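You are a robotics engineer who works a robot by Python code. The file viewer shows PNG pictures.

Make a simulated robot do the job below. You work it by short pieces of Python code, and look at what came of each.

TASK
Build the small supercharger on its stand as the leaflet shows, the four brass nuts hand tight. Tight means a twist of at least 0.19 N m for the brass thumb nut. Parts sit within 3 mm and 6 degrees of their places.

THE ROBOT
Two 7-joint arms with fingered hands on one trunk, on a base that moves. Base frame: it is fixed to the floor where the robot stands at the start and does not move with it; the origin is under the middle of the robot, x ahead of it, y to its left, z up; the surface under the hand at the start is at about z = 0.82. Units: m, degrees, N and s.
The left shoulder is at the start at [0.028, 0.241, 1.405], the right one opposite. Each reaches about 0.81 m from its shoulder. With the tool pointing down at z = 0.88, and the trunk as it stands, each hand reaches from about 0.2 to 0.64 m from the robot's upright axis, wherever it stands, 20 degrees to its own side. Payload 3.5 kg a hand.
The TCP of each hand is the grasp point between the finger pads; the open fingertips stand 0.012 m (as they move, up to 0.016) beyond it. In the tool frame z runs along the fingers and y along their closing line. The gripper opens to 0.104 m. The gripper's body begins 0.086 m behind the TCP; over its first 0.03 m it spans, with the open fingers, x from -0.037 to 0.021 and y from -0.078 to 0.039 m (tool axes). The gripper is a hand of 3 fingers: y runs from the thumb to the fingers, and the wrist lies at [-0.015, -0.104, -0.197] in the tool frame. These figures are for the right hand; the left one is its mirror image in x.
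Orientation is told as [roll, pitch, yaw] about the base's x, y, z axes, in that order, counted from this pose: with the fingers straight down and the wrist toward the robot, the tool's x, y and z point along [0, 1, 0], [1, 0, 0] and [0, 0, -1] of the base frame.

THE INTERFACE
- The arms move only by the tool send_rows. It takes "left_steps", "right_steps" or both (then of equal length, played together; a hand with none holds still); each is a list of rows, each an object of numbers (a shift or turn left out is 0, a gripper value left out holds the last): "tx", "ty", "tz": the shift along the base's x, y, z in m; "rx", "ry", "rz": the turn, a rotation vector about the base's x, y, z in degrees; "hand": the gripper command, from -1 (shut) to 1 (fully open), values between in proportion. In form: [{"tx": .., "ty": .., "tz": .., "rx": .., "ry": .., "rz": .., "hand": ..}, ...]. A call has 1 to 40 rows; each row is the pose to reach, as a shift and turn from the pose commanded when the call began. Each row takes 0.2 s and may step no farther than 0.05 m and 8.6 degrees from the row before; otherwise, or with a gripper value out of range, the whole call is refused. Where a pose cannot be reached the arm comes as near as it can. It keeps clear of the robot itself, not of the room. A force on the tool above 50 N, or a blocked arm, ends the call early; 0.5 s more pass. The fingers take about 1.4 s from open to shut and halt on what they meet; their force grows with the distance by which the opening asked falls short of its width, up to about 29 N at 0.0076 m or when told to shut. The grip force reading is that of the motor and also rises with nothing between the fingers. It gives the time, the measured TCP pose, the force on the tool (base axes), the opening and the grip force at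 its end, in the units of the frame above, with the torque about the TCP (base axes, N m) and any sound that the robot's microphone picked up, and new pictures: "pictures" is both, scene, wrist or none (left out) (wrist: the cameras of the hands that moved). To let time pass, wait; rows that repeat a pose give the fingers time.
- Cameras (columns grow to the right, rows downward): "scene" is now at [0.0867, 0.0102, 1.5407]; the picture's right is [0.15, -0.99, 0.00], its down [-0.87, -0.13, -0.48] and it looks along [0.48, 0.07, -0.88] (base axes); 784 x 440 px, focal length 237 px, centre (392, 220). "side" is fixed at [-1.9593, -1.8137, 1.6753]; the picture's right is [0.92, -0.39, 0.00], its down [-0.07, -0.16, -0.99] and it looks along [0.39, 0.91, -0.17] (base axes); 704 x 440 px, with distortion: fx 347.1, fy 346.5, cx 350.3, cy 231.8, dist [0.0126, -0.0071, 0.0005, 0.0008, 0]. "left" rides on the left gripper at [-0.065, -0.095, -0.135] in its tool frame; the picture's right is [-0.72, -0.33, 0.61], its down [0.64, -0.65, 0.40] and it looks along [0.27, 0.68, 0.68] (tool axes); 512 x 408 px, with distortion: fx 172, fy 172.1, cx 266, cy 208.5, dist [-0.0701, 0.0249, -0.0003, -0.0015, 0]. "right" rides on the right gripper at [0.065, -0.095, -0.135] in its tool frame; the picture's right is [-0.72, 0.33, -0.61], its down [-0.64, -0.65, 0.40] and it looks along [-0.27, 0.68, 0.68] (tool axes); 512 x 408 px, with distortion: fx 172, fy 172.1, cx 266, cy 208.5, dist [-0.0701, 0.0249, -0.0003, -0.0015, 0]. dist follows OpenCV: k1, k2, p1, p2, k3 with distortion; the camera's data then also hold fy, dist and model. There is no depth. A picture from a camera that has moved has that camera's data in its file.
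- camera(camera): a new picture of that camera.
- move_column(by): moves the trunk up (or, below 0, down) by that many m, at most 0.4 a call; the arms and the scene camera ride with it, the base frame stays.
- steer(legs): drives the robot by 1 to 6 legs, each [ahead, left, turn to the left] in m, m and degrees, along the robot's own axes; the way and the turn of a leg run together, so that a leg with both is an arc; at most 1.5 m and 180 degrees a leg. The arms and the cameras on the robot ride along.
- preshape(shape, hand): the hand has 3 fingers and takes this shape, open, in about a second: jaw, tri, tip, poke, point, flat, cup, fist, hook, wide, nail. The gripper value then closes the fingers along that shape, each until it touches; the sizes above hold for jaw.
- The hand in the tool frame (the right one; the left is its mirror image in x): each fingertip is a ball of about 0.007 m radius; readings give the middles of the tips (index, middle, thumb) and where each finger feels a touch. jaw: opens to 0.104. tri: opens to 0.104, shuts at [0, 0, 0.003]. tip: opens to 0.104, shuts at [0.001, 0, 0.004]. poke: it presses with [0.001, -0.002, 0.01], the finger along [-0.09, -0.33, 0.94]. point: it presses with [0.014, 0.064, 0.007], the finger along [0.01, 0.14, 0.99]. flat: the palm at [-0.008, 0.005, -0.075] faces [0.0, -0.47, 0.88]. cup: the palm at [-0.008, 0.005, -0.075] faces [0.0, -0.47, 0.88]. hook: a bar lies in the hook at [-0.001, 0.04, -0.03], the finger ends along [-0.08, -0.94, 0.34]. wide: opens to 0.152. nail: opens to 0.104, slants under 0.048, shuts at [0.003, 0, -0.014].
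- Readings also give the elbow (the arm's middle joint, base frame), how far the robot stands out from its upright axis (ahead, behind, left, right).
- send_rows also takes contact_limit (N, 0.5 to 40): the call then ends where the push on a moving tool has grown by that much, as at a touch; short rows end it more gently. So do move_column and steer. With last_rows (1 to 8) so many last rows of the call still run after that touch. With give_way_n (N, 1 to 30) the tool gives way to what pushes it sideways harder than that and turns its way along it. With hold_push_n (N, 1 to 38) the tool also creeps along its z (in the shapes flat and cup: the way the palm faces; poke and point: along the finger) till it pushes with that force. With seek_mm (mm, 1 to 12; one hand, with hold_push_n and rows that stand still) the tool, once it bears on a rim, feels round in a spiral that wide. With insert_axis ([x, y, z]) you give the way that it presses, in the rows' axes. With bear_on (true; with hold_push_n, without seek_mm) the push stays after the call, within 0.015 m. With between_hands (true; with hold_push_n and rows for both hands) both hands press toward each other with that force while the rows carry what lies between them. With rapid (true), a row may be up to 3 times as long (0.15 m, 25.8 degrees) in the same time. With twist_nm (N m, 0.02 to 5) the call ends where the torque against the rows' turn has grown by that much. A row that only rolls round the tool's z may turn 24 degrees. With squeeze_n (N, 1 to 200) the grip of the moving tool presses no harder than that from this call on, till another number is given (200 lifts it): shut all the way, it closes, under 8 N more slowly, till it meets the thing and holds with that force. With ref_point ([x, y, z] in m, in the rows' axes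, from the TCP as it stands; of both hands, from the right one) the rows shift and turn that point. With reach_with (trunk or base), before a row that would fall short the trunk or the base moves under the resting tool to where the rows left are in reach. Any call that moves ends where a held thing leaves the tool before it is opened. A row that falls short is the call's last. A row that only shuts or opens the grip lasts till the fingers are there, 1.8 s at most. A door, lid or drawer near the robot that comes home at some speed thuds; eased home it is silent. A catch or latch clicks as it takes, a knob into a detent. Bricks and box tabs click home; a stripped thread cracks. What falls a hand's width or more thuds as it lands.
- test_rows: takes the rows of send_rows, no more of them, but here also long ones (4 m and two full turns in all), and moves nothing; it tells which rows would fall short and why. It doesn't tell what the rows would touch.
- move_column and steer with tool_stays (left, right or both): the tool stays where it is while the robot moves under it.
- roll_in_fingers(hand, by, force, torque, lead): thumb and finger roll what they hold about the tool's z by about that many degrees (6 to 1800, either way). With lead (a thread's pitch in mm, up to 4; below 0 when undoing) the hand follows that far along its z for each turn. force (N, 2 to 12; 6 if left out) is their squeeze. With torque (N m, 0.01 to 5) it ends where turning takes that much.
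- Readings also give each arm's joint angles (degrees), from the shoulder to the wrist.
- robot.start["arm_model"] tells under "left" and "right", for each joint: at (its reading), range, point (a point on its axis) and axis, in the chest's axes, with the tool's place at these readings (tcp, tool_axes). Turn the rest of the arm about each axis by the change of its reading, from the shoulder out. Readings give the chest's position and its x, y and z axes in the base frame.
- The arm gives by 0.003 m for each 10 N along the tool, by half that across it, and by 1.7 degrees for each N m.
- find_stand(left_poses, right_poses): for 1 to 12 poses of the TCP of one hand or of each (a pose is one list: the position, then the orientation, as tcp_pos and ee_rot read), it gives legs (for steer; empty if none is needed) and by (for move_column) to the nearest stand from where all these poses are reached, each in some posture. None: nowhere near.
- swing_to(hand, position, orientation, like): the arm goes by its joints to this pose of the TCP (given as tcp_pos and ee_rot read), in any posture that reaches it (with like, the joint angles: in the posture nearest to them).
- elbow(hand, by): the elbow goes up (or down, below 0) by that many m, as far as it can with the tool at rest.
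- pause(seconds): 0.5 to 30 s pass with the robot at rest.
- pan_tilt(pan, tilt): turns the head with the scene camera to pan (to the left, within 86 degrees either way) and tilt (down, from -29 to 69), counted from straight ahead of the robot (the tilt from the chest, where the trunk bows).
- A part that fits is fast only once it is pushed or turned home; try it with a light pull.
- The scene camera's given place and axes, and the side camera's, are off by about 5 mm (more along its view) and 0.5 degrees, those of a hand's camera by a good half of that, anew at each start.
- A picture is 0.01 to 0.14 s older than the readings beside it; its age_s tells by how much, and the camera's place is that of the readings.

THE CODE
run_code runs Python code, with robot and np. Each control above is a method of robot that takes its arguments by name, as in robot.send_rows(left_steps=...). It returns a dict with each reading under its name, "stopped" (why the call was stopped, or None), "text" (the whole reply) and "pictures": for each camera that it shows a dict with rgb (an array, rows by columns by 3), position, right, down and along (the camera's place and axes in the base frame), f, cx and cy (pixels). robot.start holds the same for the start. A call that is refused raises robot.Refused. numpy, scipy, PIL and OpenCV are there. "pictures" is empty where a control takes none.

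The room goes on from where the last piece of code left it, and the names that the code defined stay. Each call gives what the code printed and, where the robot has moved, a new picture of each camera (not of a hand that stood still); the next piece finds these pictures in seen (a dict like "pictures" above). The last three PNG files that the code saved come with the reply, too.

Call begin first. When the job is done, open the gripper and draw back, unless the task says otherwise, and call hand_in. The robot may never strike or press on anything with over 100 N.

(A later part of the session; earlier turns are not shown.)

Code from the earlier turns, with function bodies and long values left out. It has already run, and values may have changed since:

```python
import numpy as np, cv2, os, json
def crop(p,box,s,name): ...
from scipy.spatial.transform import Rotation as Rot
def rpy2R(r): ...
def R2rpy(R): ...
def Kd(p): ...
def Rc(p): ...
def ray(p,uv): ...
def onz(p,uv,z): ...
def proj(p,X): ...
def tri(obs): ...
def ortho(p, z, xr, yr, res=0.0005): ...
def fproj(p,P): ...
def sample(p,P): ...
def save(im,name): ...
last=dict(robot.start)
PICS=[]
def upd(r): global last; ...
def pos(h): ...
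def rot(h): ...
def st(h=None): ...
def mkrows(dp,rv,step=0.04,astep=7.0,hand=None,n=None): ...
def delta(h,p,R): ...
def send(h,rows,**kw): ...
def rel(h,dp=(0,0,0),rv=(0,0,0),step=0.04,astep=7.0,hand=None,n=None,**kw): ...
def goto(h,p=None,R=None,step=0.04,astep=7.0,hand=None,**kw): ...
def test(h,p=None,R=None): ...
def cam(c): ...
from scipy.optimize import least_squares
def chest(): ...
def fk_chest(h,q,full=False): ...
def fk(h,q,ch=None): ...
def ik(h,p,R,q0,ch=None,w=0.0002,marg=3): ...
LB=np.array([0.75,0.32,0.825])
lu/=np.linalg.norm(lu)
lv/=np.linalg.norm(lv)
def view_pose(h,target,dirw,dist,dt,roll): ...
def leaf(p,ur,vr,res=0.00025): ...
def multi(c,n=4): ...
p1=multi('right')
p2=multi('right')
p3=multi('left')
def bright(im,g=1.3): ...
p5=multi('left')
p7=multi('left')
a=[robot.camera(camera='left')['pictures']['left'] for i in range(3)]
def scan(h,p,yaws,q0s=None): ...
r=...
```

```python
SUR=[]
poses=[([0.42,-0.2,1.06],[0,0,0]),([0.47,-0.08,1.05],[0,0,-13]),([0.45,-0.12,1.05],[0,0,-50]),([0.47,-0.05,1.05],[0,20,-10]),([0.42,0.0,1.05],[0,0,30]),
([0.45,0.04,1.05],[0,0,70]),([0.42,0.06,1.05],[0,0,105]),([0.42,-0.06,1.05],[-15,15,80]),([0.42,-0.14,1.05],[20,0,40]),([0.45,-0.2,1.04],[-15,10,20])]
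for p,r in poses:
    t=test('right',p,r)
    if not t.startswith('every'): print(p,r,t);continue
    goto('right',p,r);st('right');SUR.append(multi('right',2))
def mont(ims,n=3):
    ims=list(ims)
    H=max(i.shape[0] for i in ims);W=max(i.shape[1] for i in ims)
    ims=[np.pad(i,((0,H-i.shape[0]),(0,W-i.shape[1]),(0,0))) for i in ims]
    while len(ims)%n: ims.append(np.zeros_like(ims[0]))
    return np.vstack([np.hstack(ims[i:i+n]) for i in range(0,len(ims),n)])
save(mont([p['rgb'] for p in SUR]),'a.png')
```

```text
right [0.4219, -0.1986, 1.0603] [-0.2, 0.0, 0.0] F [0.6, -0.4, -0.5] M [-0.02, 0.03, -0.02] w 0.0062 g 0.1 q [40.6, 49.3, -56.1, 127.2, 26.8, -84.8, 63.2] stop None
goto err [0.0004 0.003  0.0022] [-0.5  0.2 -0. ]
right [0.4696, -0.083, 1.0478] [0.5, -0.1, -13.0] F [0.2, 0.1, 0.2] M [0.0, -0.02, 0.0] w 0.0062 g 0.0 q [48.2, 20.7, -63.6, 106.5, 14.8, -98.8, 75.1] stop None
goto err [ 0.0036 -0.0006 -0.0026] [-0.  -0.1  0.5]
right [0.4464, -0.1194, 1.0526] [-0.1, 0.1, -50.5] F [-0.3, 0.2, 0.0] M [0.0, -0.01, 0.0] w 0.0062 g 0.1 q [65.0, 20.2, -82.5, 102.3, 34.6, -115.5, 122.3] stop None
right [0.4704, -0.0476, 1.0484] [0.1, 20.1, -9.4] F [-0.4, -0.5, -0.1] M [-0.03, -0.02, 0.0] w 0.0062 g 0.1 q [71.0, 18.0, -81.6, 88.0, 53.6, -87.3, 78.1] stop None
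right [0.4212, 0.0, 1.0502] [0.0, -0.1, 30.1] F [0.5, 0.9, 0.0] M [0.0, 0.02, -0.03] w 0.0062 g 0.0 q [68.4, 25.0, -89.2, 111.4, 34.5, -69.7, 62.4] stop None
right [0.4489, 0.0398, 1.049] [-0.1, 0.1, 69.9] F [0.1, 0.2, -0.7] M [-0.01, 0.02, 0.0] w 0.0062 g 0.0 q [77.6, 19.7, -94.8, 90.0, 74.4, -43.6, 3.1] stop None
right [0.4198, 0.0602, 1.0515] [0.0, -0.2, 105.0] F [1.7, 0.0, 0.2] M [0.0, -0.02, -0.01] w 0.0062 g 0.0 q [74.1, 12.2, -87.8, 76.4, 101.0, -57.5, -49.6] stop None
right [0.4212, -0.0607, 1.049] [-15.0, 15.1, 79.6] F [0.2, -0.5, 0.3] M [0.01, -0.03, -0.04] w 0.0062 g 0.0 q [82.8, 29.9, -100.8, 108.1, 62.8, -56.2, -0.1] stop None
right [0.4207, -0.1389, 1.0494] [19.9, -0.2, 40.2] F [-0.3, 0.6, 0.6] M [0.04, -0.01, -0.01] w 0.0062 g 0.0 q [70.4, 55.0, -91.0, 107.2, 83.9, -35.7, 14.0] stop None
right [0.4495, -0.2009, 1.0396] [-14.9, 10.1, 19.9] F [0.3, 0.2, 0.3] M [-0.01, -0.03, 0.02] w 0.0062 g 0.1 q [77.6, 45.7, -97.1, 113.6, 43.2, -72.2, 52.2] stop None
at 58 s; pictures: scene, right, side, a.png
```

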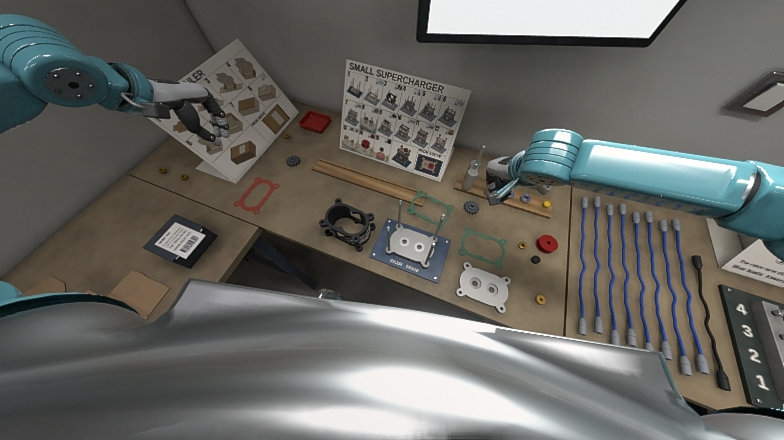

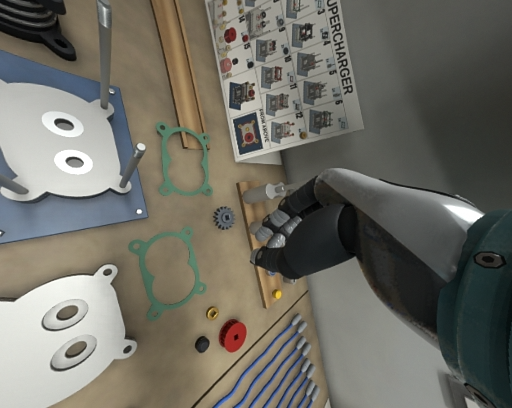

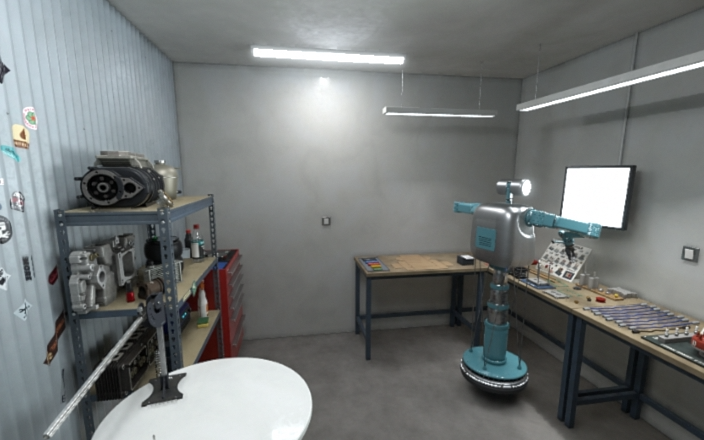

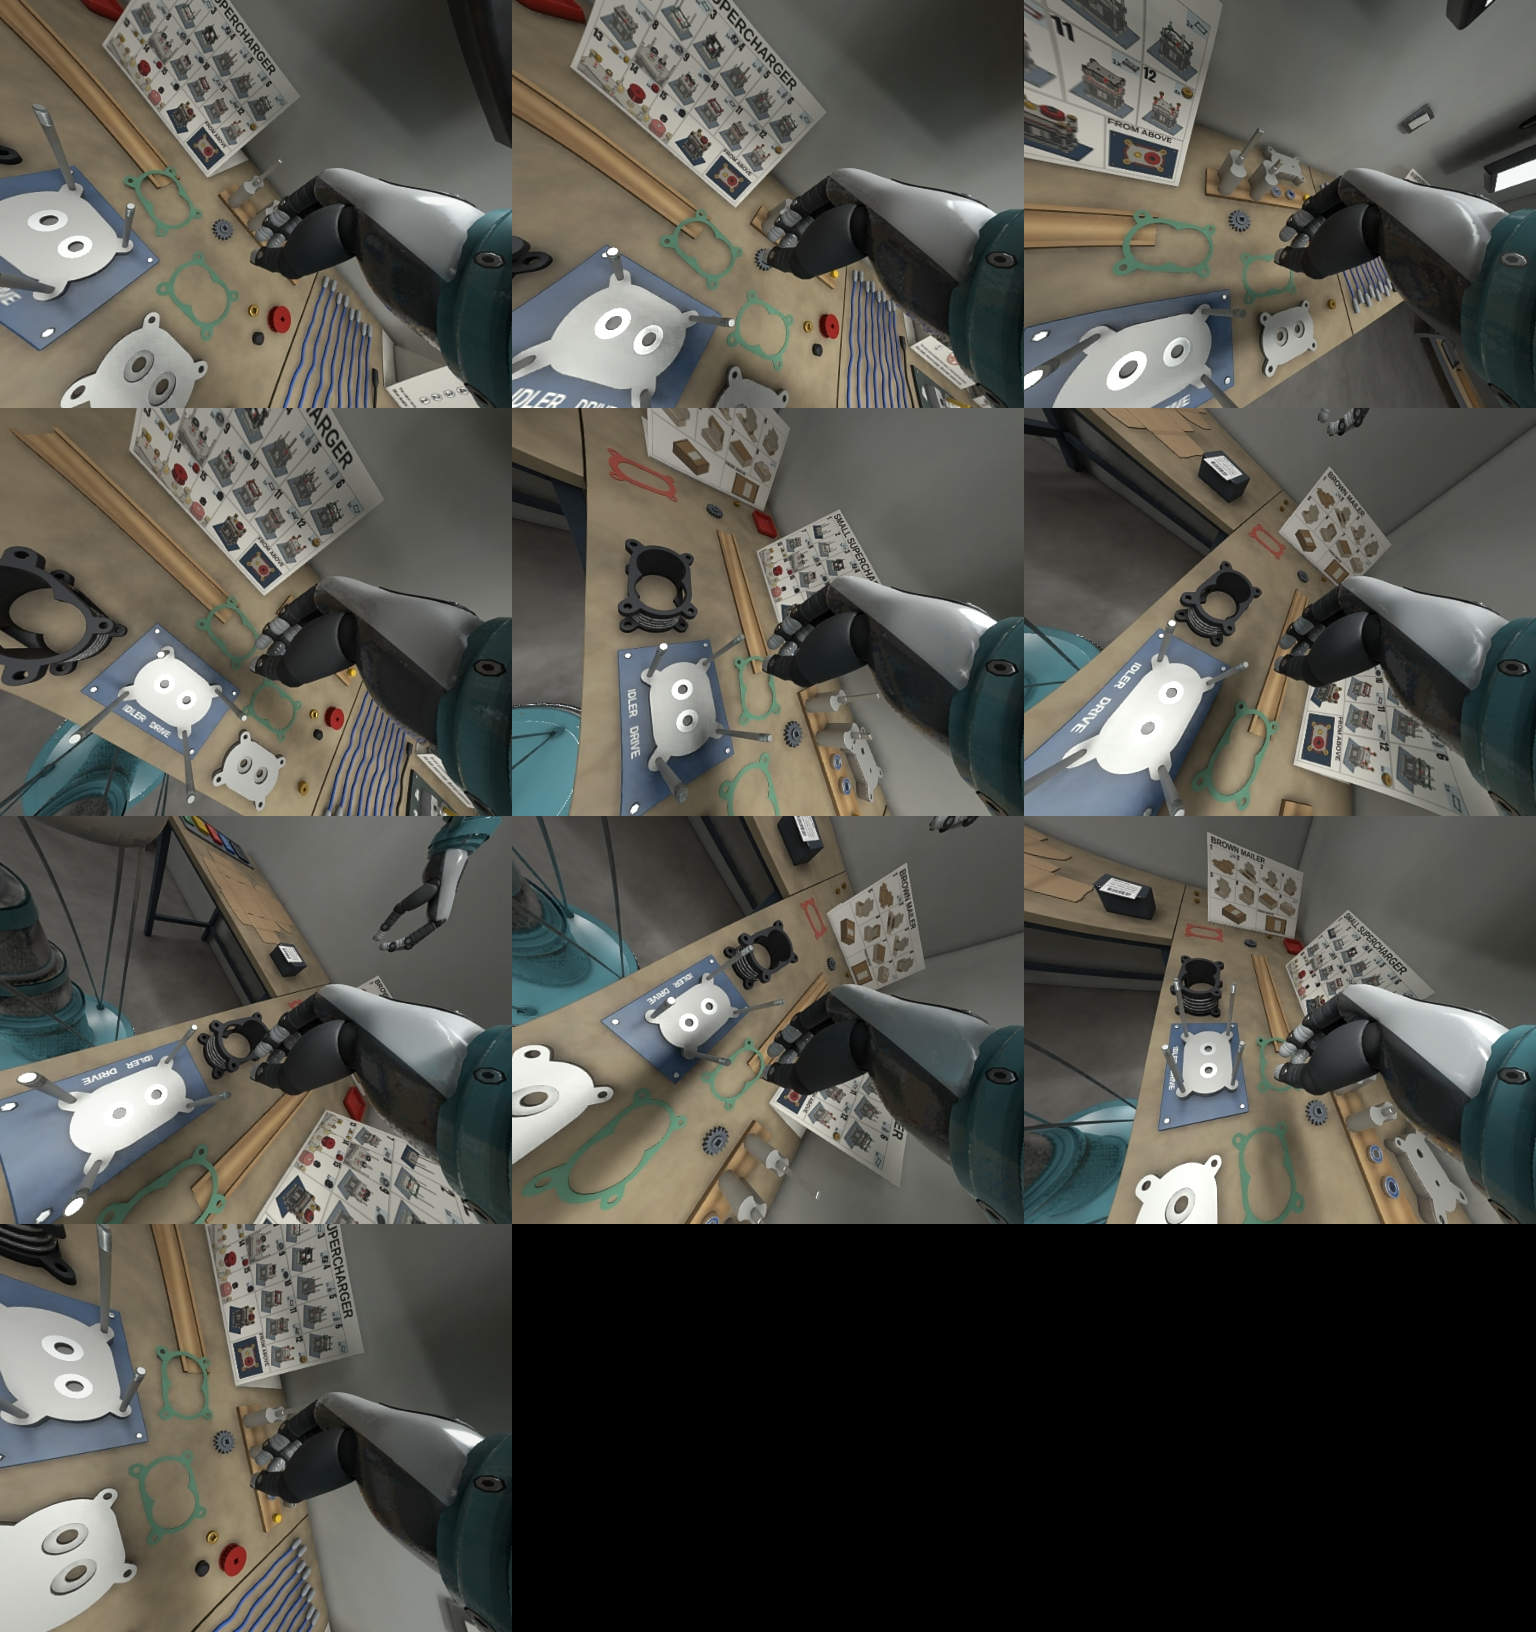

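```python
def M(i,x,y): return (SUR[i],(x-512*(i%3),y-408*(i//3)))
F0={}
F0['hL']=tri([M(0,49,220),M(1,613,322),M(2,1129,369),M(3,165,684),M(4,683,689),M(5,1171,692),M(6,156,1094),M(7,709,1006),M(8,1208,1048),M(9,63,1347)])
F0['hR']=tri([M(0,76,246),M(1,648,339),M(2,1177,352),M(3,186,700),M(4,688,720),M(5,1148,728),M(6,119,1113),M(7,686,1021),M(8,1208,1070),M(9,75,1386)])
F0['tBR']=tri([M(0,131,206),M(1,731,323),M(3,245,718),M(4,769,737),M(9,141,1371)])
F0['tBL']=tri([M(0,39,107),M(1,612,252),M(4,740,637),M(5,1246,664),M(9,105,1230)])
F0['tFL']=tri([M(3,75,738),M(4,663,647),M(5,1171,623),M(6,193,1027)])
F0['tFR']=tri([M(3,190,799),M(6,29,1078),M(7,671,1000),M(4,682,795)])
F0['sBR']=tri([M(0,150,260),M(2,1225,296),M(8,1242,1106),M(9,139,1436)])
F0['sFL']=tri([M(3,94,689),M(4,628,656)])
F0['sFR']=tri([M(0,47,333),M(4,636,806),M(6,8,1107),M(7,615,1022),M(8,1168,1121)])
F0['sBL']=tri([M(2,1041,333),M(3,158,632),M(4,701,649)])
for k,v in F0.items(): print(k,v[0],np.abs(v[1]).max())
save(mont([ortho(SUR[i],0.822,(0.2,0.7),(-0.5,0.1),0.0008) for i in (0,9,3,8)],2),'a.png')
```

```text
hL [0.3769 0.0064 0.8578] 8.9
hR [ 0.3654 -0.04    0.8551] 7.3
tBR [ 0.3974 -0.0819  1.0059] 3.2
tBL [0.4249 0.0304 1.003 ] 7.0
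tFL [0.3463 0.0488 1.0042] 7.1
tFR [ 0.3201 -0.0624  1.0069] 7.7
sBR [ 0.4038 -0.1255  0.8284] 2.6
sFL [0.3298 0.0907 0.8401] 2.1
sFR [ 0.2867 -0.099   0.8311] 10.7
sBL [0.4474 0.0666 0.8206] 16.0
at 58 s; pictures: a.png
```

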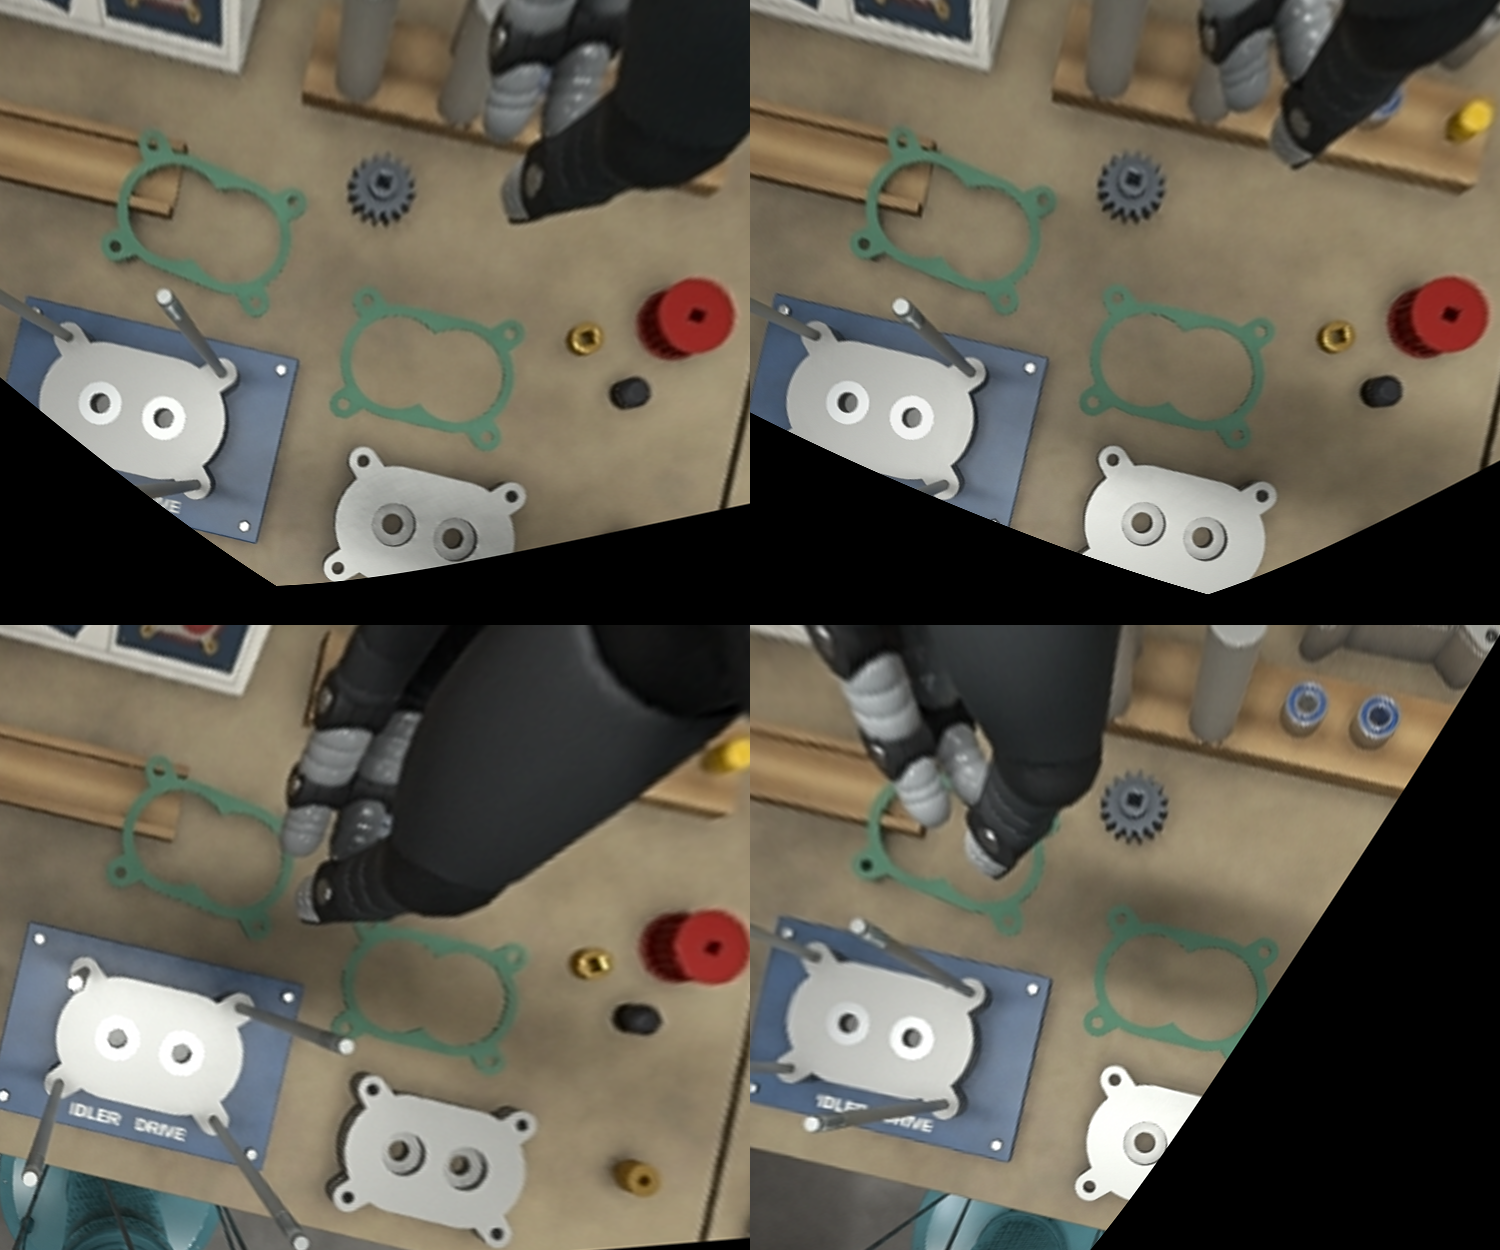

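```python
for k,v in F0.items(): print(k,v[1])
def draw(p,pts,s=2,box=None,col=(255,0,0),r=2):
    im=p['rgb'];x0,y0,x1,y1=box or (0,0,im.shape[1],im.shape[0])
    c=cv2.resize(np.ascontiguousarray(im[y0:y1,x0:x1]),None,fx=s,fy=s,interpolation=cv2.INTER_CUBIC)
    if len(pts):
      for u,v in fproj(p,np.array(pts,float).reshape(-1,3)):
        cv2.circle(c,(int(round(((u-x0+.5)*s-.5)*16)),int(round(((v-y0+.5)*s-.5)*16))),int(r*16),col,-1,cv2.LINE_AA,4)
    return c
P=[v[0] for v in F0.values()]
save(mont([draw(SUR[i],P,2,(0,150,300,408)) for i in (2,3,4,7)],2),'a.png')
```

```text
hL [[2.9, -2.7], [6.3, -3.3], [7.3, -8.9], [0.4, -0.8], [-1.3, -1.6], [-1.7, -1.8], [-2.3, -4.5], [-1.6, -1.0], [-1.1, -1.7], [3.0, 0.7]]
hR [[2.2, -1.7], [4.9, -3.6], [4.9, -7.3], [1.0, -0.8], [-2.0, -1.5], [-3.2, -2.7], [-2.7, -5.5], [0.4, 0.1], [-1.1, -1.6], [1.0, 0.2]]
tBR [[0.6, -1.5], [3.2, -2.1], [-1.2, 1.1], [-2.2, 0.2], [-0.4, 0.4]]
tBL [[3.7, 0.1], [7.0, -1.8], [-0.5, -1.3], [-4.5, -1.6], [-0.6, -3.5]]
tFL [[7.1, -4.2], [1.2, -2.2], [-0.4, -0.7], [-1.8, -2.8]]
tFR [[3.1, -3.9], [-4.0, -7.7], [-0.7, 0.8], [2.7, -5.4]]
sBR [[0.3, -0.5], [0.7, -2.6], [-2.4, -0.1], [-0.5, 0.2]]
sFL [[2.1, 0.3], [-0.8, -1.5]]
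sFR [[10.7, -6.3], [0.1, -2.5], [-3.2, -3.7], [-2.1, 0.4], [-0.7, -1.0]]
sBL [[16.0, -5.0], [-0.7, 0.1], [-0.4, -3.8]]
at 58 s; pictures: a.png
```

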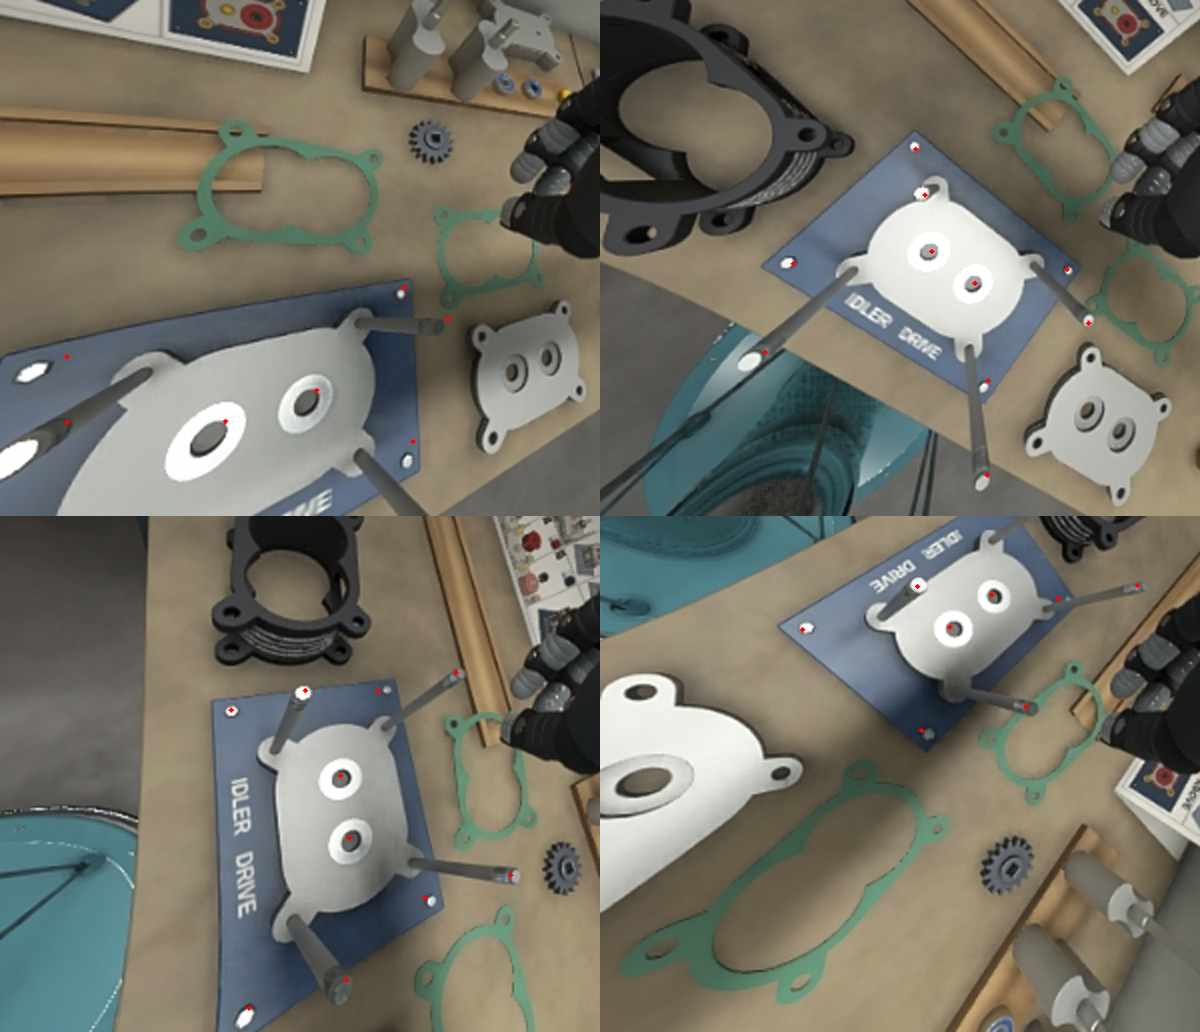

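```python
OBS0={'hL':[M(0,49,220),M(1,613,322),M(2,1129,369),M(3,165,684),M(4,683,689),M(5,1171,692),M(6,156,1094),M(7,709,1006),M(8,1208,1048),M(9,63,1347)],
'hR':[M(0,76,246),M(1,648,339),M(2,1177,352),M(3,186,700),M(4,688,720),M(5,1148,728),M(6,119,1113),M(7,686,1021),M(8,1208,1070),M(9,75,1386)],
'tBR':[M(0,131,206),M(1,731,323),M(3,245,718),M(4,769,737),M(9,141,1371)],
'tBL':[M(0,39,107),M(1,612,252),M(4,740,637),M(5,1246,664),M(9,105,1230)],
'tFL':[M(3,75,738),M(4,663,647),M(5,1171,623),M(6,193,1027)],
'tFR':[M(3,190,799),M(6,29,1078),M(7,671,1000),M(4,682,795)],
'sBR':[M(0,150,260),M(2,1225,296),M(8,1242,1106),M(9,139,1436)],
'sFL':[M(3,94,689),M(4,628,656)],
'sFR':[M(0,47,333),M(4,636,806),M(6,8,1107),M(7,615,1022),M(8,1168,1121)],
'sBL':[M(2,1041,333),M(3,158,632),M(4,701,649)]}
NOM={}
for h,sg in (('right',1),('left',-1)):
    ps=[p for p in PICS if p.get('tcp') is not None and np.sign((p['tcp'][1].T@(np.array(p['position'])-p['tcp'][0]))[0])==sg]
    NOM[h]=(np.mean([p['tcp'][1].T@(np.array(p['position'])-p['tcp'][0]) for p in ps],0),Rot.from_matrix([p['tcp'][1].T@Rc(p) for p in ps]).mean().as_matrix())
    print(h,NOM[h][0],np.std([p['tcp'][1].T@(np.array(p['position'])-p['tcp'][0]) for p in ps],0))
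def corr(p,x,h='right',src='cam'):
    # x: dt(3, cam frame, m), drot(3, rad), df, dcx, dcy, dk1
    q=dict(p)
    if src=='cam': o=np.array(p['position']);R=Rc(p)
    else: o=p['tcp'][0]+p['tcp'][1]@NOM[h][0];R=p['tcp'][1]@NOM[h][1]
    q['position']=o+R@x[:3];R=R@Rot.from_rotvec(x[3:6]).as_matrix()
    q['right'],q['down'],q['along']=R.T
    if len(x)>6:
        q['f']=p['f']*(1+x[6]);q['fy']=p.get('fy',p['f'])*(1+x[6]);q['cx']=p['cx']+x[7];q['cy']=p['cy']+x[8]
        if len(x)>9: q['dist']=np.array(p.get('dist',np.zeros(5)))+np.r_[x[9],0,0,0,0]
    return q
def BA(OBS,X0,n=6,h='right',src='cam',fs=1.0,verbose=True):
    keys=[k for k in OBS if len(OBS[k])>=2]
    views={}
    for j,k in enumerate(keys):
        for p,uv in OBS[k]: views.setdefault(id(p),[p,[],[]]);views[id(p)][1].append(j);views[id(p)][2].append(uv)
    def f(x):
        X=x[n:].reshape(-1,3);r=[]
        for p,j,uv in views.values(): r.append((fproj(corr(p,x[:n],h,src),X[j])-np.array(uv)).ravel())
        return np.concatenate(r)
    x0=np.r_[np.zeros(n),np.concatenate([X0[k] for k in keys])]
    s=least_squares(f,x0,loss='soft_l1',f_scale=fs,x_scale='jac')
    r=s.fun;sd=np.sqrt(np.diag(np.linalg.pinv(s.jac.T@s.jac)))*1.48*np.median(abs(r))
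    if verbose: print(src,n,'x',s.x[:n],'sd',sd[:n],'rms',r.std().round(3),'mad',(1.48*np.median(abs(r))).round(3),len(r)//2)
    return s.x[:n],{k:s.x[n+3*j:n+3*j+3] for j,k in enumerate(keys)}
X0={k:v[0] for k,v in F0.items()}
for src in('cam','tcp'):
    for n in (6,9):
        x,X=BA(OBS0,X0,n,src=src)
x,X=BA(OBS0,X0,6)
for k in X: print(k,X[k])
```

```text
right [ 0.0648 -0.0952 -0.1349] [0.0008 0.0007 0.0007]
left [-0.0642 -0.0951 -0.1361] [0.0006 0.001  0.0005]
cam 6 x [-0.005  -0.0005  0.0066  0.0072  0.0053  0.0081] sd [0.0009 0.0008 0.0009 0.0025 0.0032 0.0021] rms 0.922 mad 0.719 52
cam 9 x [-0.0031 -0.0019  0.0044  0.0102  0.0104  0.0077  0.0037  2.3414 -1.6962] sd [0.0014 0.0009 0.0017 0.003  0.0033 0.0023 0.008  1.1476 0.7652] rms 0.889 mad 0.642 52
tcp 6 x [-0.0044 -0.001   0.0039  0.0069  0.0081  0.0087] sd [0.0007 0.0006 0.0007 0.0018 0.0023 0.0014] rms 0.802 mad 0.536 52
tcp 9 x [-0.0018 -0.0024  0.0007  0.0088  0.0144  0.0077  0.0085  3.2105 -1.5254] sd [0.0011 0.0007 0.0013 0.0022 0.0025 0.0017 0.0059 0.8641 0.5877] rms 0.745 mad 0.513 52
cam 6 x [-0.005  -0.0005  0.0066  0.0072  0.0053  0.0081] sd [0.0009 0.0008 0.0009 0.0025 0.0032 0.0021] rms 0.922 mad 0.719 52
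hL [0.38   0.0103 0.8516]
hR [ 0.3688 -0.0357  0.8485]
tBR [ 0.4015 -0.0791  0.998 ]
tBL [0.4299 0.0359 0.9927]
tFL [0.3469 0.053  0.9979]
tFR [ 0.3204 -0.0589  0.9985]
sBR [ 0.4075 -0.122   0.8333]
sFL [0.3346 0.0958 0.8315]
sFR [ 0.289  -0.0924  0.8316]
sBL [0.4557 0.0731 0.8064]
at 58 s; pictures: none, as the robot has not moved
```

```python
def gray(im): return cv2.cvtColor(np.ascontiguousarray(im),cv2.COLOR_RGB2GRAY).astype(np.float32)
HM={}
m=np.zeros((408,512),np.uint8);cv2.fillPoly(m,[np.array([(512,195),(440,185),(330,160),(300,175),(255,212),(240,262),(280,288),(340,290),(400,360),(450,408),(512,408)])],1);HM['right']=m
m=np.zeros((408,512),np.uint8);cv2.fillPoly(m,[np.array([(0,175),(80,188),(205,158),(232,175),(280,212),(294,258),(250,282),(190,285),(130,350),(90,408),(0,408)])],1);HM['left']=m
def patch(p,X,e1,e2,s,res,h):
    a=np.arange(-s,s+res/2,res);U,V=np.meshgrid(a,a)
    P=X+U.reshape(-1,1)*e1+V.reshape(-1,1)*e2
    uv=fproj(p,P);H,W=p['rgb'].shape[:2]
    if uv.min()<1 or uv[:,0].max()>W-2 or uv[:,1].max()>H-2: return None,0
    if h in HM and HM[h][uv[:,1].astype(int),uv[:,0].astype(int)].any(): return None,0
    J=np.array([fproj(p,np.array([X+e*0.001]))[0]-fproj(p,np.array([X]))[0] for e in(e1,e2)])
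    return sample(p,P).reshape(len(a),len(a),3),np.linalg.svd(J)[1].min()
def feat(im,kind):
    f=im.astype(np.float32)
    g=(f[...,1]-f[...,0]) if kind=='green' else ((f[...,0]-f[...,1]) if kind=='red' else gray(im))
    return cv2.GaussianBlur(g,(0,0),1.2)
def track(views,cviews,X,e1,e2,s,kind='gray',h='right',res=0.0005,minsc=0.25,cc=0.85):
    ps=[patch(c,X,e1,e2,s,res,h if isinstance(h,str) else hh) for c,hh in zip(cviews,[h]*len(cviews) if isinstance(h,str) else h)]
    ok=[i for i,(a,b) in enumerate(ps) if a is not None and b>minsc]
    if len(ok)<2: return []
    fe={i:feat(ps[i][0],kind) for i in ok}
    def nrm(a):a=a-a.mean();return a/(a.std()+1e-6)
    ref=np.median([nrm(fe[i]) for i in ok],0).astype(np.float32) if len(ok)>3 else nrm(fe[max(ok,key=lambda i:ps[i][1])])
    out=[];b=6
    for i in ok:
        W=np.array([[1,0,b],[0,1,b]],np.float32)
        try: c,W=cv2.findTransformECC(ref[b:-b,b:-b].copy(),nrm(fe[i]),W,cv2.MOTION_TRANSLATION,(3,60,1e-5),None,3)
        except cv2.error: continue
        d=(W[:,2]-b)*res
        if c>cc and np.abs(d).max()<0.005: out.append((views[i],fproj(cviews[i],np.array([X+d[0]*e1+d[1]*e2]))[0]))
    return out
ex,ey=np.array([1.,0,0]),np.array([0,1.,0])
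x,X=BA(OBS0,X0,6,src='tcp')
cS=[corr(p,x,'right','tcp') for p in SUR]
FE={}
for u in np.arange(0.04,0.40,0.0655):
    for v in (0.05,0.135,0.22): FE['L%.2f_%.2f'%(u,v)]=[LB+lu*u+lv*v,lu,lv,0.028,'gray']
FE['hL']=[X['hL'],ex,ey,0.022,'gray'];FE['hR']=[X['hR'],ex,ey,0.022,'gray']
def from_o(px,py,z,i=0):  # pixel in the earlier ortho of raw view i at z=.822
    P=np.array([0.7-py*0.0008,0.1-px*0.0008,0.822]);return onz(cS[i],fproj(SUR[i],P[None])[0],z)
for k,(a,b) in dict(gBL=(367,298),gBR=(510,333),gFL=(343,404),gFR=(487,436)).items(): FE[k]=[from_o(a,b,0.823),ex,ey,0.02,'green']
for k,(a,b) in dict(g1BL=(152,146),g1BR=(293,201),g1FL=(115,245),g1FR=(256,302)).items(): FE[k]=[from_o(a,b,0.83),ex,ey,0.018,'green']
for k,(a,b) in dict(pBL=(363,460),pBR=(512,496)).items(): FE[k]=[from_o(a,b,0.835),ex,ey,0.016,'gray']
for k in('sBR','sFL','sFR'): FE[k]=[X[k],ex,ey,0.010,'gray']
FE['idl']=[from_o(96,1115-625,0.83,3),ex,ey,0.02,'gray'];FE['drv']=[from_o(160,1131-625,0.83,3),ex,ey,0.02,'gray']
RV=SUR+[p1,p2]
for it in range(4):
    cS=[corr(p,x,'right','tcp') for p in RV]
    OBS={k:track(RV,cS,*v,cc=0.7 if it<2 else 0.85) for k,v in FE.items()}
    OBS={k:v for k,v in OBS.items() if len(v)>=3}
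    x,X=BA(OBS,{k:FE[k][0] for k in OBS},6,src='tcp',fs=0.5)
    for k in X: FE[k][0]=X[k]
for src in('cam','tcp'):
    for n in (6,9,10): BA(OBS,X,n,src=src,fs=0.5)
for k in X: print(k,X[k],len(OBS[k]))
```

```text
tcp 6 x [-0.0044 -0.001   0.0039  0.0069  0.0081  0.0087] sd [0.0007 0.0006 0.0007 0.0018 0.0023 0.0014] rms 0.802 mad 0.536 52
tcp 6 x [-0.0034 -0.0002  0.0056  0.0061  0.0018  0.0085] sd [0.0002 0.0002 0.0001 0.0004 0.0005 0.0003] rms 0.25 mad 0.225 185
tcp 6 x [-0.0036  0.      0.0057  0.0067  0.0021  0.0084] sd [0.0002 0.0002 0.0001 0.0004 0.0005 0.0003] rms 0.254 mad 0.228 191
tcp 6 x [-0.0036  0.      0.0057  0.0066  0.0019  0.0083] sd [0.0002 0.0002 0.0001 0.0003 0.0005 0.0003] rms 0.248 mad 0.215 185
tcp 6 x [-0.0036  0.0001  0.0056  0.0068  0.0022  0.0085] sd [0.0002 0.0002 0.0001 0.0004 0.0005 0.0003] rms 0.25 mad 0.23 185
cam 6 x [-0.0039  0.0005  0.0061  0.0089  0.0026  0.009 ] sd [0.0002 0.0002 0.0001 0.0004 0.0005 0.0003] rms 0.277 mad 0.23 185
cam 9 x [-0.0043  0.0004  0.0055  0.0093  0.0031  0.0089  0.0021 -0.0845 -0.1703] sd [0.0003 0.0002 0.0005 0.0006 0.0009 0.0003 0.0013 0.2218 0.1496] rms 0.274 mad 0.236 185
cam 10 x [-0.0044  0.0004  0.0051  0.0095  0.0029  0.0089  0.0026 -0.1179 -0.2069  0.0011] sd [0.0003 0.0002 0.0005 0.0006 0.0009 0.0003 0.0013 0.2155 0.1458 0.0006] rms 0.274 mad 0.231 185
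tcp 6 x [-0.0036  0.0001  0.0056  0.0068  0.0022  0.0085] sd [0.0002 0.0002 0.0001 0.0004 0.0005 0.0003] rms 0.25 mad 0.23 185
tcp 9 x [-0.0049 -0.001   0.0073  0.0075 -0.0001  0.0083 -0.0048 -1.0969 -0.7276] sd [0.0003 0.0002 0.0004 0.0005 0.0007 0.0003 0.0011 0.179  0.118 ] rms 0.222 mad 0.199 185
tcp 10 x [-0.0049 -0.001   0.0078  0.0073  0.0002  0.0084 -0.0053 -1.0722 -0.6891 -0.0014] sd [0.0003 0.0002 0.0004 0.0004 0.0007 0.0003 0.001  0.1697 0.1137 0.0005] rms 0.22 mad 0.19 185
L0.04_0.05 [0.7655 0.2806 0.863 ] 3
L0.11_0.05 [0.7493 0.2152 0.8631] 6
L0.11_0.14 [0.7914 0.209  0.9372] 3
L0.17_0.05 [0.7318 0.1505 0.8639] 6
L0.17_0.14 [0.7739 0.1427 0.938 ] 6
L0.17_0.22 [0.8163 0.134  1.0145] 4
L0.24_0.05 [0.7146 0.0867 0.8647] 5
L0.24_0.14 [0.7567 0.0786 0.9383] 5
L0.24_0.22 [0.7986 0.0705 1.0147] 5
L0.30_0.05 [0.6954 0.0207 0.866 ] 5
L0.30_0.14 [0.7392 0.0121 0.9388] 6
L0.30_0.22 [0.7809 0.0035 1.0146] 5
L0.37_0.05 [ 0.6791 -0.0421  0.8662] 7
L0.37_0.14 [ 0.7208 -0.0511  0.9394] 8
L0.37_0.22 [ 0.7633 -0.0615  1.0146] 6
hL [0.3794 0.0103 0.8492] 9
hR [ 0.3679 -0.036   0.8505] 9
gBL [ 0.4665 -0.1895  0.821 ] 7
gBR [ 0.4372 -0.3024  0.8226] 4
gFL [ 0.3821 -0.1701  0.8215] 7
gFR [ 0.3563 -0.2828  0.8216] 4
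g1BL [ 0.5818 -0.0219  0.831 ] 6
g1BR [ 0.5421 -0.1324  0.8236] 6
g1FL [0.5052 0.0071 0.8293] 10
g1FR [ 0.4627 -0.103   0.8216] 7
pBL [ 0.3375 -0.1835  0.8342] 7
pBR [ 0.3101 -0.295   0.8356] 4
sBR [ 0.4068 -0.123   0.831 ] 7
sFL [0.3325 0.0969 0.8297] 5
sFR [ 0.2875 -0.0923  0.8316] 5
idl [0.3174 0.0254 0.8299] 4
drv [ 0.3037 -0.0234  0.8269] 4
at 58 s; pictures: none, as the robot has not moved
```

```python
def corr(p,x,h='right',src=0.5):
    q=dict(p)
    w={'cam':0.,'tcp':1.}.get(src,src)
    o=np.array(p['position']);R=Rc(p)
    if w!=0 and p.get('tcp') is not None:
        o2=p['tcp'][0]+p['tcp'][1]@NOM[h][0];R2=p['tcp'][1]@NOM[h][1]
        o=o+(o2-o)*w;R=R@Rot.from_rotvec(w*Rot.from_matrix(R.T@R2).as_rotvec()).as_matrix()
    q['position']=o+R@x[:3];R=R@Rot.from_rotvec(x[3:6]).as_matrix()
    q['right'],q['down'],q['along']=R.T
    if len(x)>6:
        q['f']=p['f']*(1+x[6]);q['fy']=p.get('fy',p['f'])*(1+x[6]);q['cx']=p['cx']+x[7];q['cy']=p['cy']+x[8]
    return q
for w in (0,0.25,0.5,0.75,1): BA(OBS,X,6,src=w,fs=0.5)
for p in SUR:
    o2=p['tcp'][0]+p['tcp'][1]@NOM['right'][0];R2=p['tcp'][1]@NOM['right'][1]
    print((o2-p['position'])*1000,Rot.from_matrix(R2@Rc(p).T).as_rotvec(degrees=True),p['age_s'])
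# small moves: how does the noise behave?
for d in [(0,0,0.0002),(0,0,0.0002),(0,0,0.001),(0,0,0.001),(0,0,0.005),(0,0,-0.0074)]:
    r=rel('right',d);p=cam('right');o2=p['tcp'][0]+p['tcp'][1]@NOM['right'][0]
    print(pos('right'),last['right_ee_rot'],p['position'],(o2-p['position'])*1000,last['chest position'])
```

```text
0 6 x [-0.0039  0.0005  0.0061  0.0089  0.0026  0.009 ] sd [0.0002 0.0002 0.0001 0.0004 0.0005 0.0003] rms 0.277 mad 0.23 185
0.25 6 x [-0.0038  0.0004  0.006   0.0084  0.0026  0.009 ] sd [0.0002 0.0001 0.0001 0.0003 0.0004 0.0003] rms 0.214 mad 0.196 185
0.5 6 x [-0.0037  0.0003  0.0058  0.0079  0.0024  0.0088] sd [0.0001 0.0001 0.0001 0.0002 0.0003 0.0002] rms 0.182 mad 0.154 185
0.75 6 x [-0.0037  0.0002  0.0057  0.0074  0.0023  0.0086] sd [0.0002 0.0001 0.0001 0.0003 0.0003 0.0002] rms 0.197 mad 0.164 185
1 6 x [-0.0036  0.0001  0.0056  0.0068  0.0022  0.0085] sd [0.0002 0.0002 0.0001 0.0004 0.0005 0.0003] rms 0.25 mad 0.23 185
[ 0.0484  1.0332 -0.1997] [-0.0086 -0.02   -0.0887] 0.026
[ 0.4599 -1.1893  0.2209] [ 0.0294 -0.0296 -0.0089] 0.026
[-0.42   -0.4165  0.5798] [-0.0852 -0.0708 -0.1998] 0.042
[ 0.9671 -0.2248  1.315 ] [ 0.1124  0.1377 -0.0358] 0.025
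[-0.8033  1.6919 -0.1391] [0.0599 0.0527 0.1073] 0.025
[-0.2581  0.602  -0.6202] [-0.107   0.0291  0.1068] 0.025
[-0.2071  0.8744 -0.3058] [ 0.0768  0.0849 -0.0496] 0.025
[-0.0192 -0.7616 -0.7659] [-0.0019 -0.0322  0.1095] 0.025
[ 0.5651  0.1818 -0.2188] [-0.0777  0.0658 -0.0402] 0.025
[-0.2405  0.1739 -0.8384] [-0.0763 -0.0713  0.0351] 0.025
[ 0.4493 -0.2008  1.0395] [-14.9, 10.1, 20.0] [ 0.3471 -0.1346  1.169 ] [-0.3561 -0.005  -0.8384] [0.0116, 0.0001, 1.3766]
[ 0.4491 -0.2007  1.0395] [-14.8, 10.1, 20.0] [ 0.3469 -0.1347  1.1691] [-0.2603  0.0185 -0.7714] [0.0115, -0.0001, 1.3766]
[ 0.4484 -0.2017  1.0415] [-14.8, 10.1, 20.1] [ 0.3472 -0.1355  1.1712] [-1.3753 -0.3604 -0.8714] [0.0115, 0.0, 1.3766]
[ 0.4489 -0.2005  1.0434] [-14.8, 10.1, 19.8] [ 0.3468 -0.1343  1.1714] [-0.1292  0.1758  0.8286] [0.0115, 0.0, 1.3766]
[ 0.45   -0.2001  1.049 ] [-14.8, 10.2, 20.1] [ 0.3468 -0.1349  1.1773] [0.8359 0.7169 0.6571] [0.0115, 0.0, 1.3766]
[ 0.4486 -0.2006  1.0407] [-14.8, 10.2, 19.9] [ 0.3466 -0.1349  1.1693] [-0.1333  0.5738  0.3571] [0.0115, 0.0, 1.3766]
at 61 s; pictures: scene, side
```

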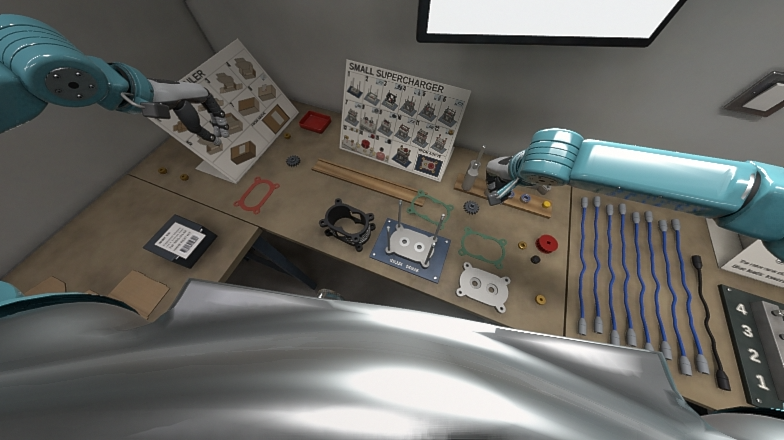

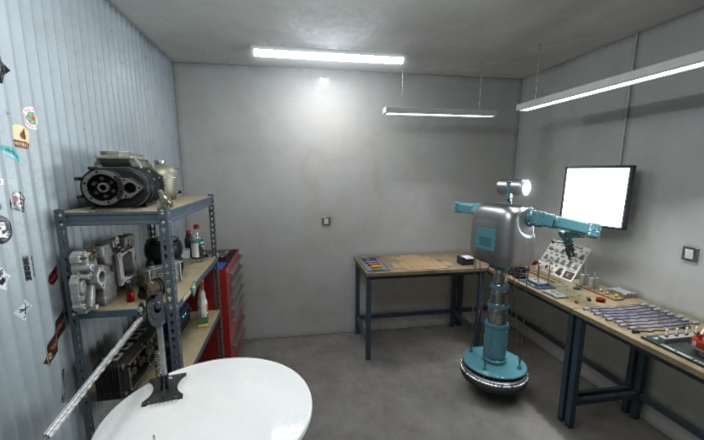

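```python
CAL={}
CAL['right'],X=BA(OBS,X,6,src=0.5,fs=0.5)
goto('right',[0.42,-0.40,1.10],[0,0,0])
SURL=[]
poses=[([0.45,0.25,1.07],[0,0,-13]),([0.47,0.10,1.06],[0,0,-13]),([0.47,0.13,1.06],[0,0,35]),([0.47,0.05,1.06],[0,20,0]),([0.42,0.0,1.06],[0,0,-40]),
([0.44,-0.06,1.06],[0,0,-75]),([0.40,-0.06,1.06],[0,0,-110]),([0.42,0.06,1.06],[15,15,-85]),([0.42,0.14,1.06],[-20,0,-50]),([0.47,0.2,1.05],[15,10,-30])]
for p,r in poses:
    t=test('left',p,r)
    if not t.startswith('every'): print(p,r,t);continue
    goto('left',p,r);SURL.append(multi('left',2))
st()
xl=np.zeros(6)
for k in X: FE[k][0]=X[k]
def fitcam(views,x,h,its=4):
    for it in range(its):
        cv=[corr(p,x,h) for p in views];ob=[]
        for k in OBS:
            Xk,e1,e2,s,kind=FE[k]
            refs=[patch(corr(p,CAL['right']),Xk,e1,e2,s,0.0005,'right')[0] for p,uv in OBS[k]]
            refs=[feat(a,kind) for a in refs if a is not None]
            nrm=lambda a:(a-a.mean())/(a.std()+1e-6)
            ref=np.median([nrm(a) for a in refs],0).astype(np.float32)
            for p,c in zip(views,cv):
                mg=0.012 if it==0 else 0.003
                a,sc_=patch(c,Xk,e1,e2,s+mg,0.0005,h)
                if a is None or sc_<0.25: continue
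                fa=nrm(feat(a,kind));mt=cv2.matchTemplate(fa,ref,cv2.TM_CCOEFF_NORMED);_,mx,_,loc=cv2.minMaxLoc(mt)
                if mx<0.75: continue
                W=np.array([[1,0,loc[0]],[0,1,loc[1]]],np.float32)
                try: cc,W=cv2.findTransformECC(ref,fa,W,cv2.MOTION_TRANSLATION,(3,60,1e-5),None,3)
                except cv2.error: continue
                d=W[:,2]*0.0005-mg
                ob.append((k,p,fproj(c,np.array([Xk+d[0]*e1+d[1]*e2]))[0]))
        s=least_squares(lambda x:np.concatenate([fproj(corr(p,x,h),FE[k][0][None])[0]-uv for k,p,uv in ob]),x,loss='soft_l1',f_scale=0.4,x_scale='jac')
        x=s.x;print(len(ob),x,1.48*np.median(abs(s.fun)),s.fun.std())
    return x,ob
CAL['left'],obL=fitcam(SURL+[p3,p5,p7],xl,'left')
```

```text
0.5 6 x [-0.0037  0.0003  0.0058  0.0079  0.0024  0.0088] sd [0.0001 0.0001 0.0001 0.0002 0.0003 0.0002] rms 0.182 mad 0.154 185
goto err [ 0.0012 -0.0034  0.0003] [ 0.1 -0.2  0.2]
left [0.4714, 0.1984, 1.0504] [15.1, 10.1, -30.1] F [0.0, -0.1, 0.6] M [0.02, -0.02, -0.01] w 0.0061 g 0.1 q [61.7, 44.9, -74.5, 109.7, 42.5, -74.6, 28.8] stop None
right [0.4208, -0.4022, 1.1] [-0.2, -0.5, 0.0] F [0.8, -0.3, 0.1] M [-0.02, 0.0, 0.0] w 0.0062 g 0.0 q [76.3, 87.2, -89.9, 119.5, 54.6, -47.7, 46.4] stop None
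153 [ 0.0034  0.0001  0.0014 -0.0066 -0.0034 -0.0017] 0.3050182352044459 0.42936150138848483
167 [ 0.0035  0.0001  0.0014 -0.0066 -0.0036 -0.0018] 0.31614362129511675 0.42945470034731154
167 [ 0.0035  0.0001  0.0014 -0.0066 -0.0036 -0.0018] 0.3161772664028888 0.43223043438239256
167 [ 0.0035  0.0001  0.0014 -0.0066 -0.0036 -0.0018] 0.3169970986189946 0.4318009319379463
at 79 s; pictures: scene, right, left, side
```

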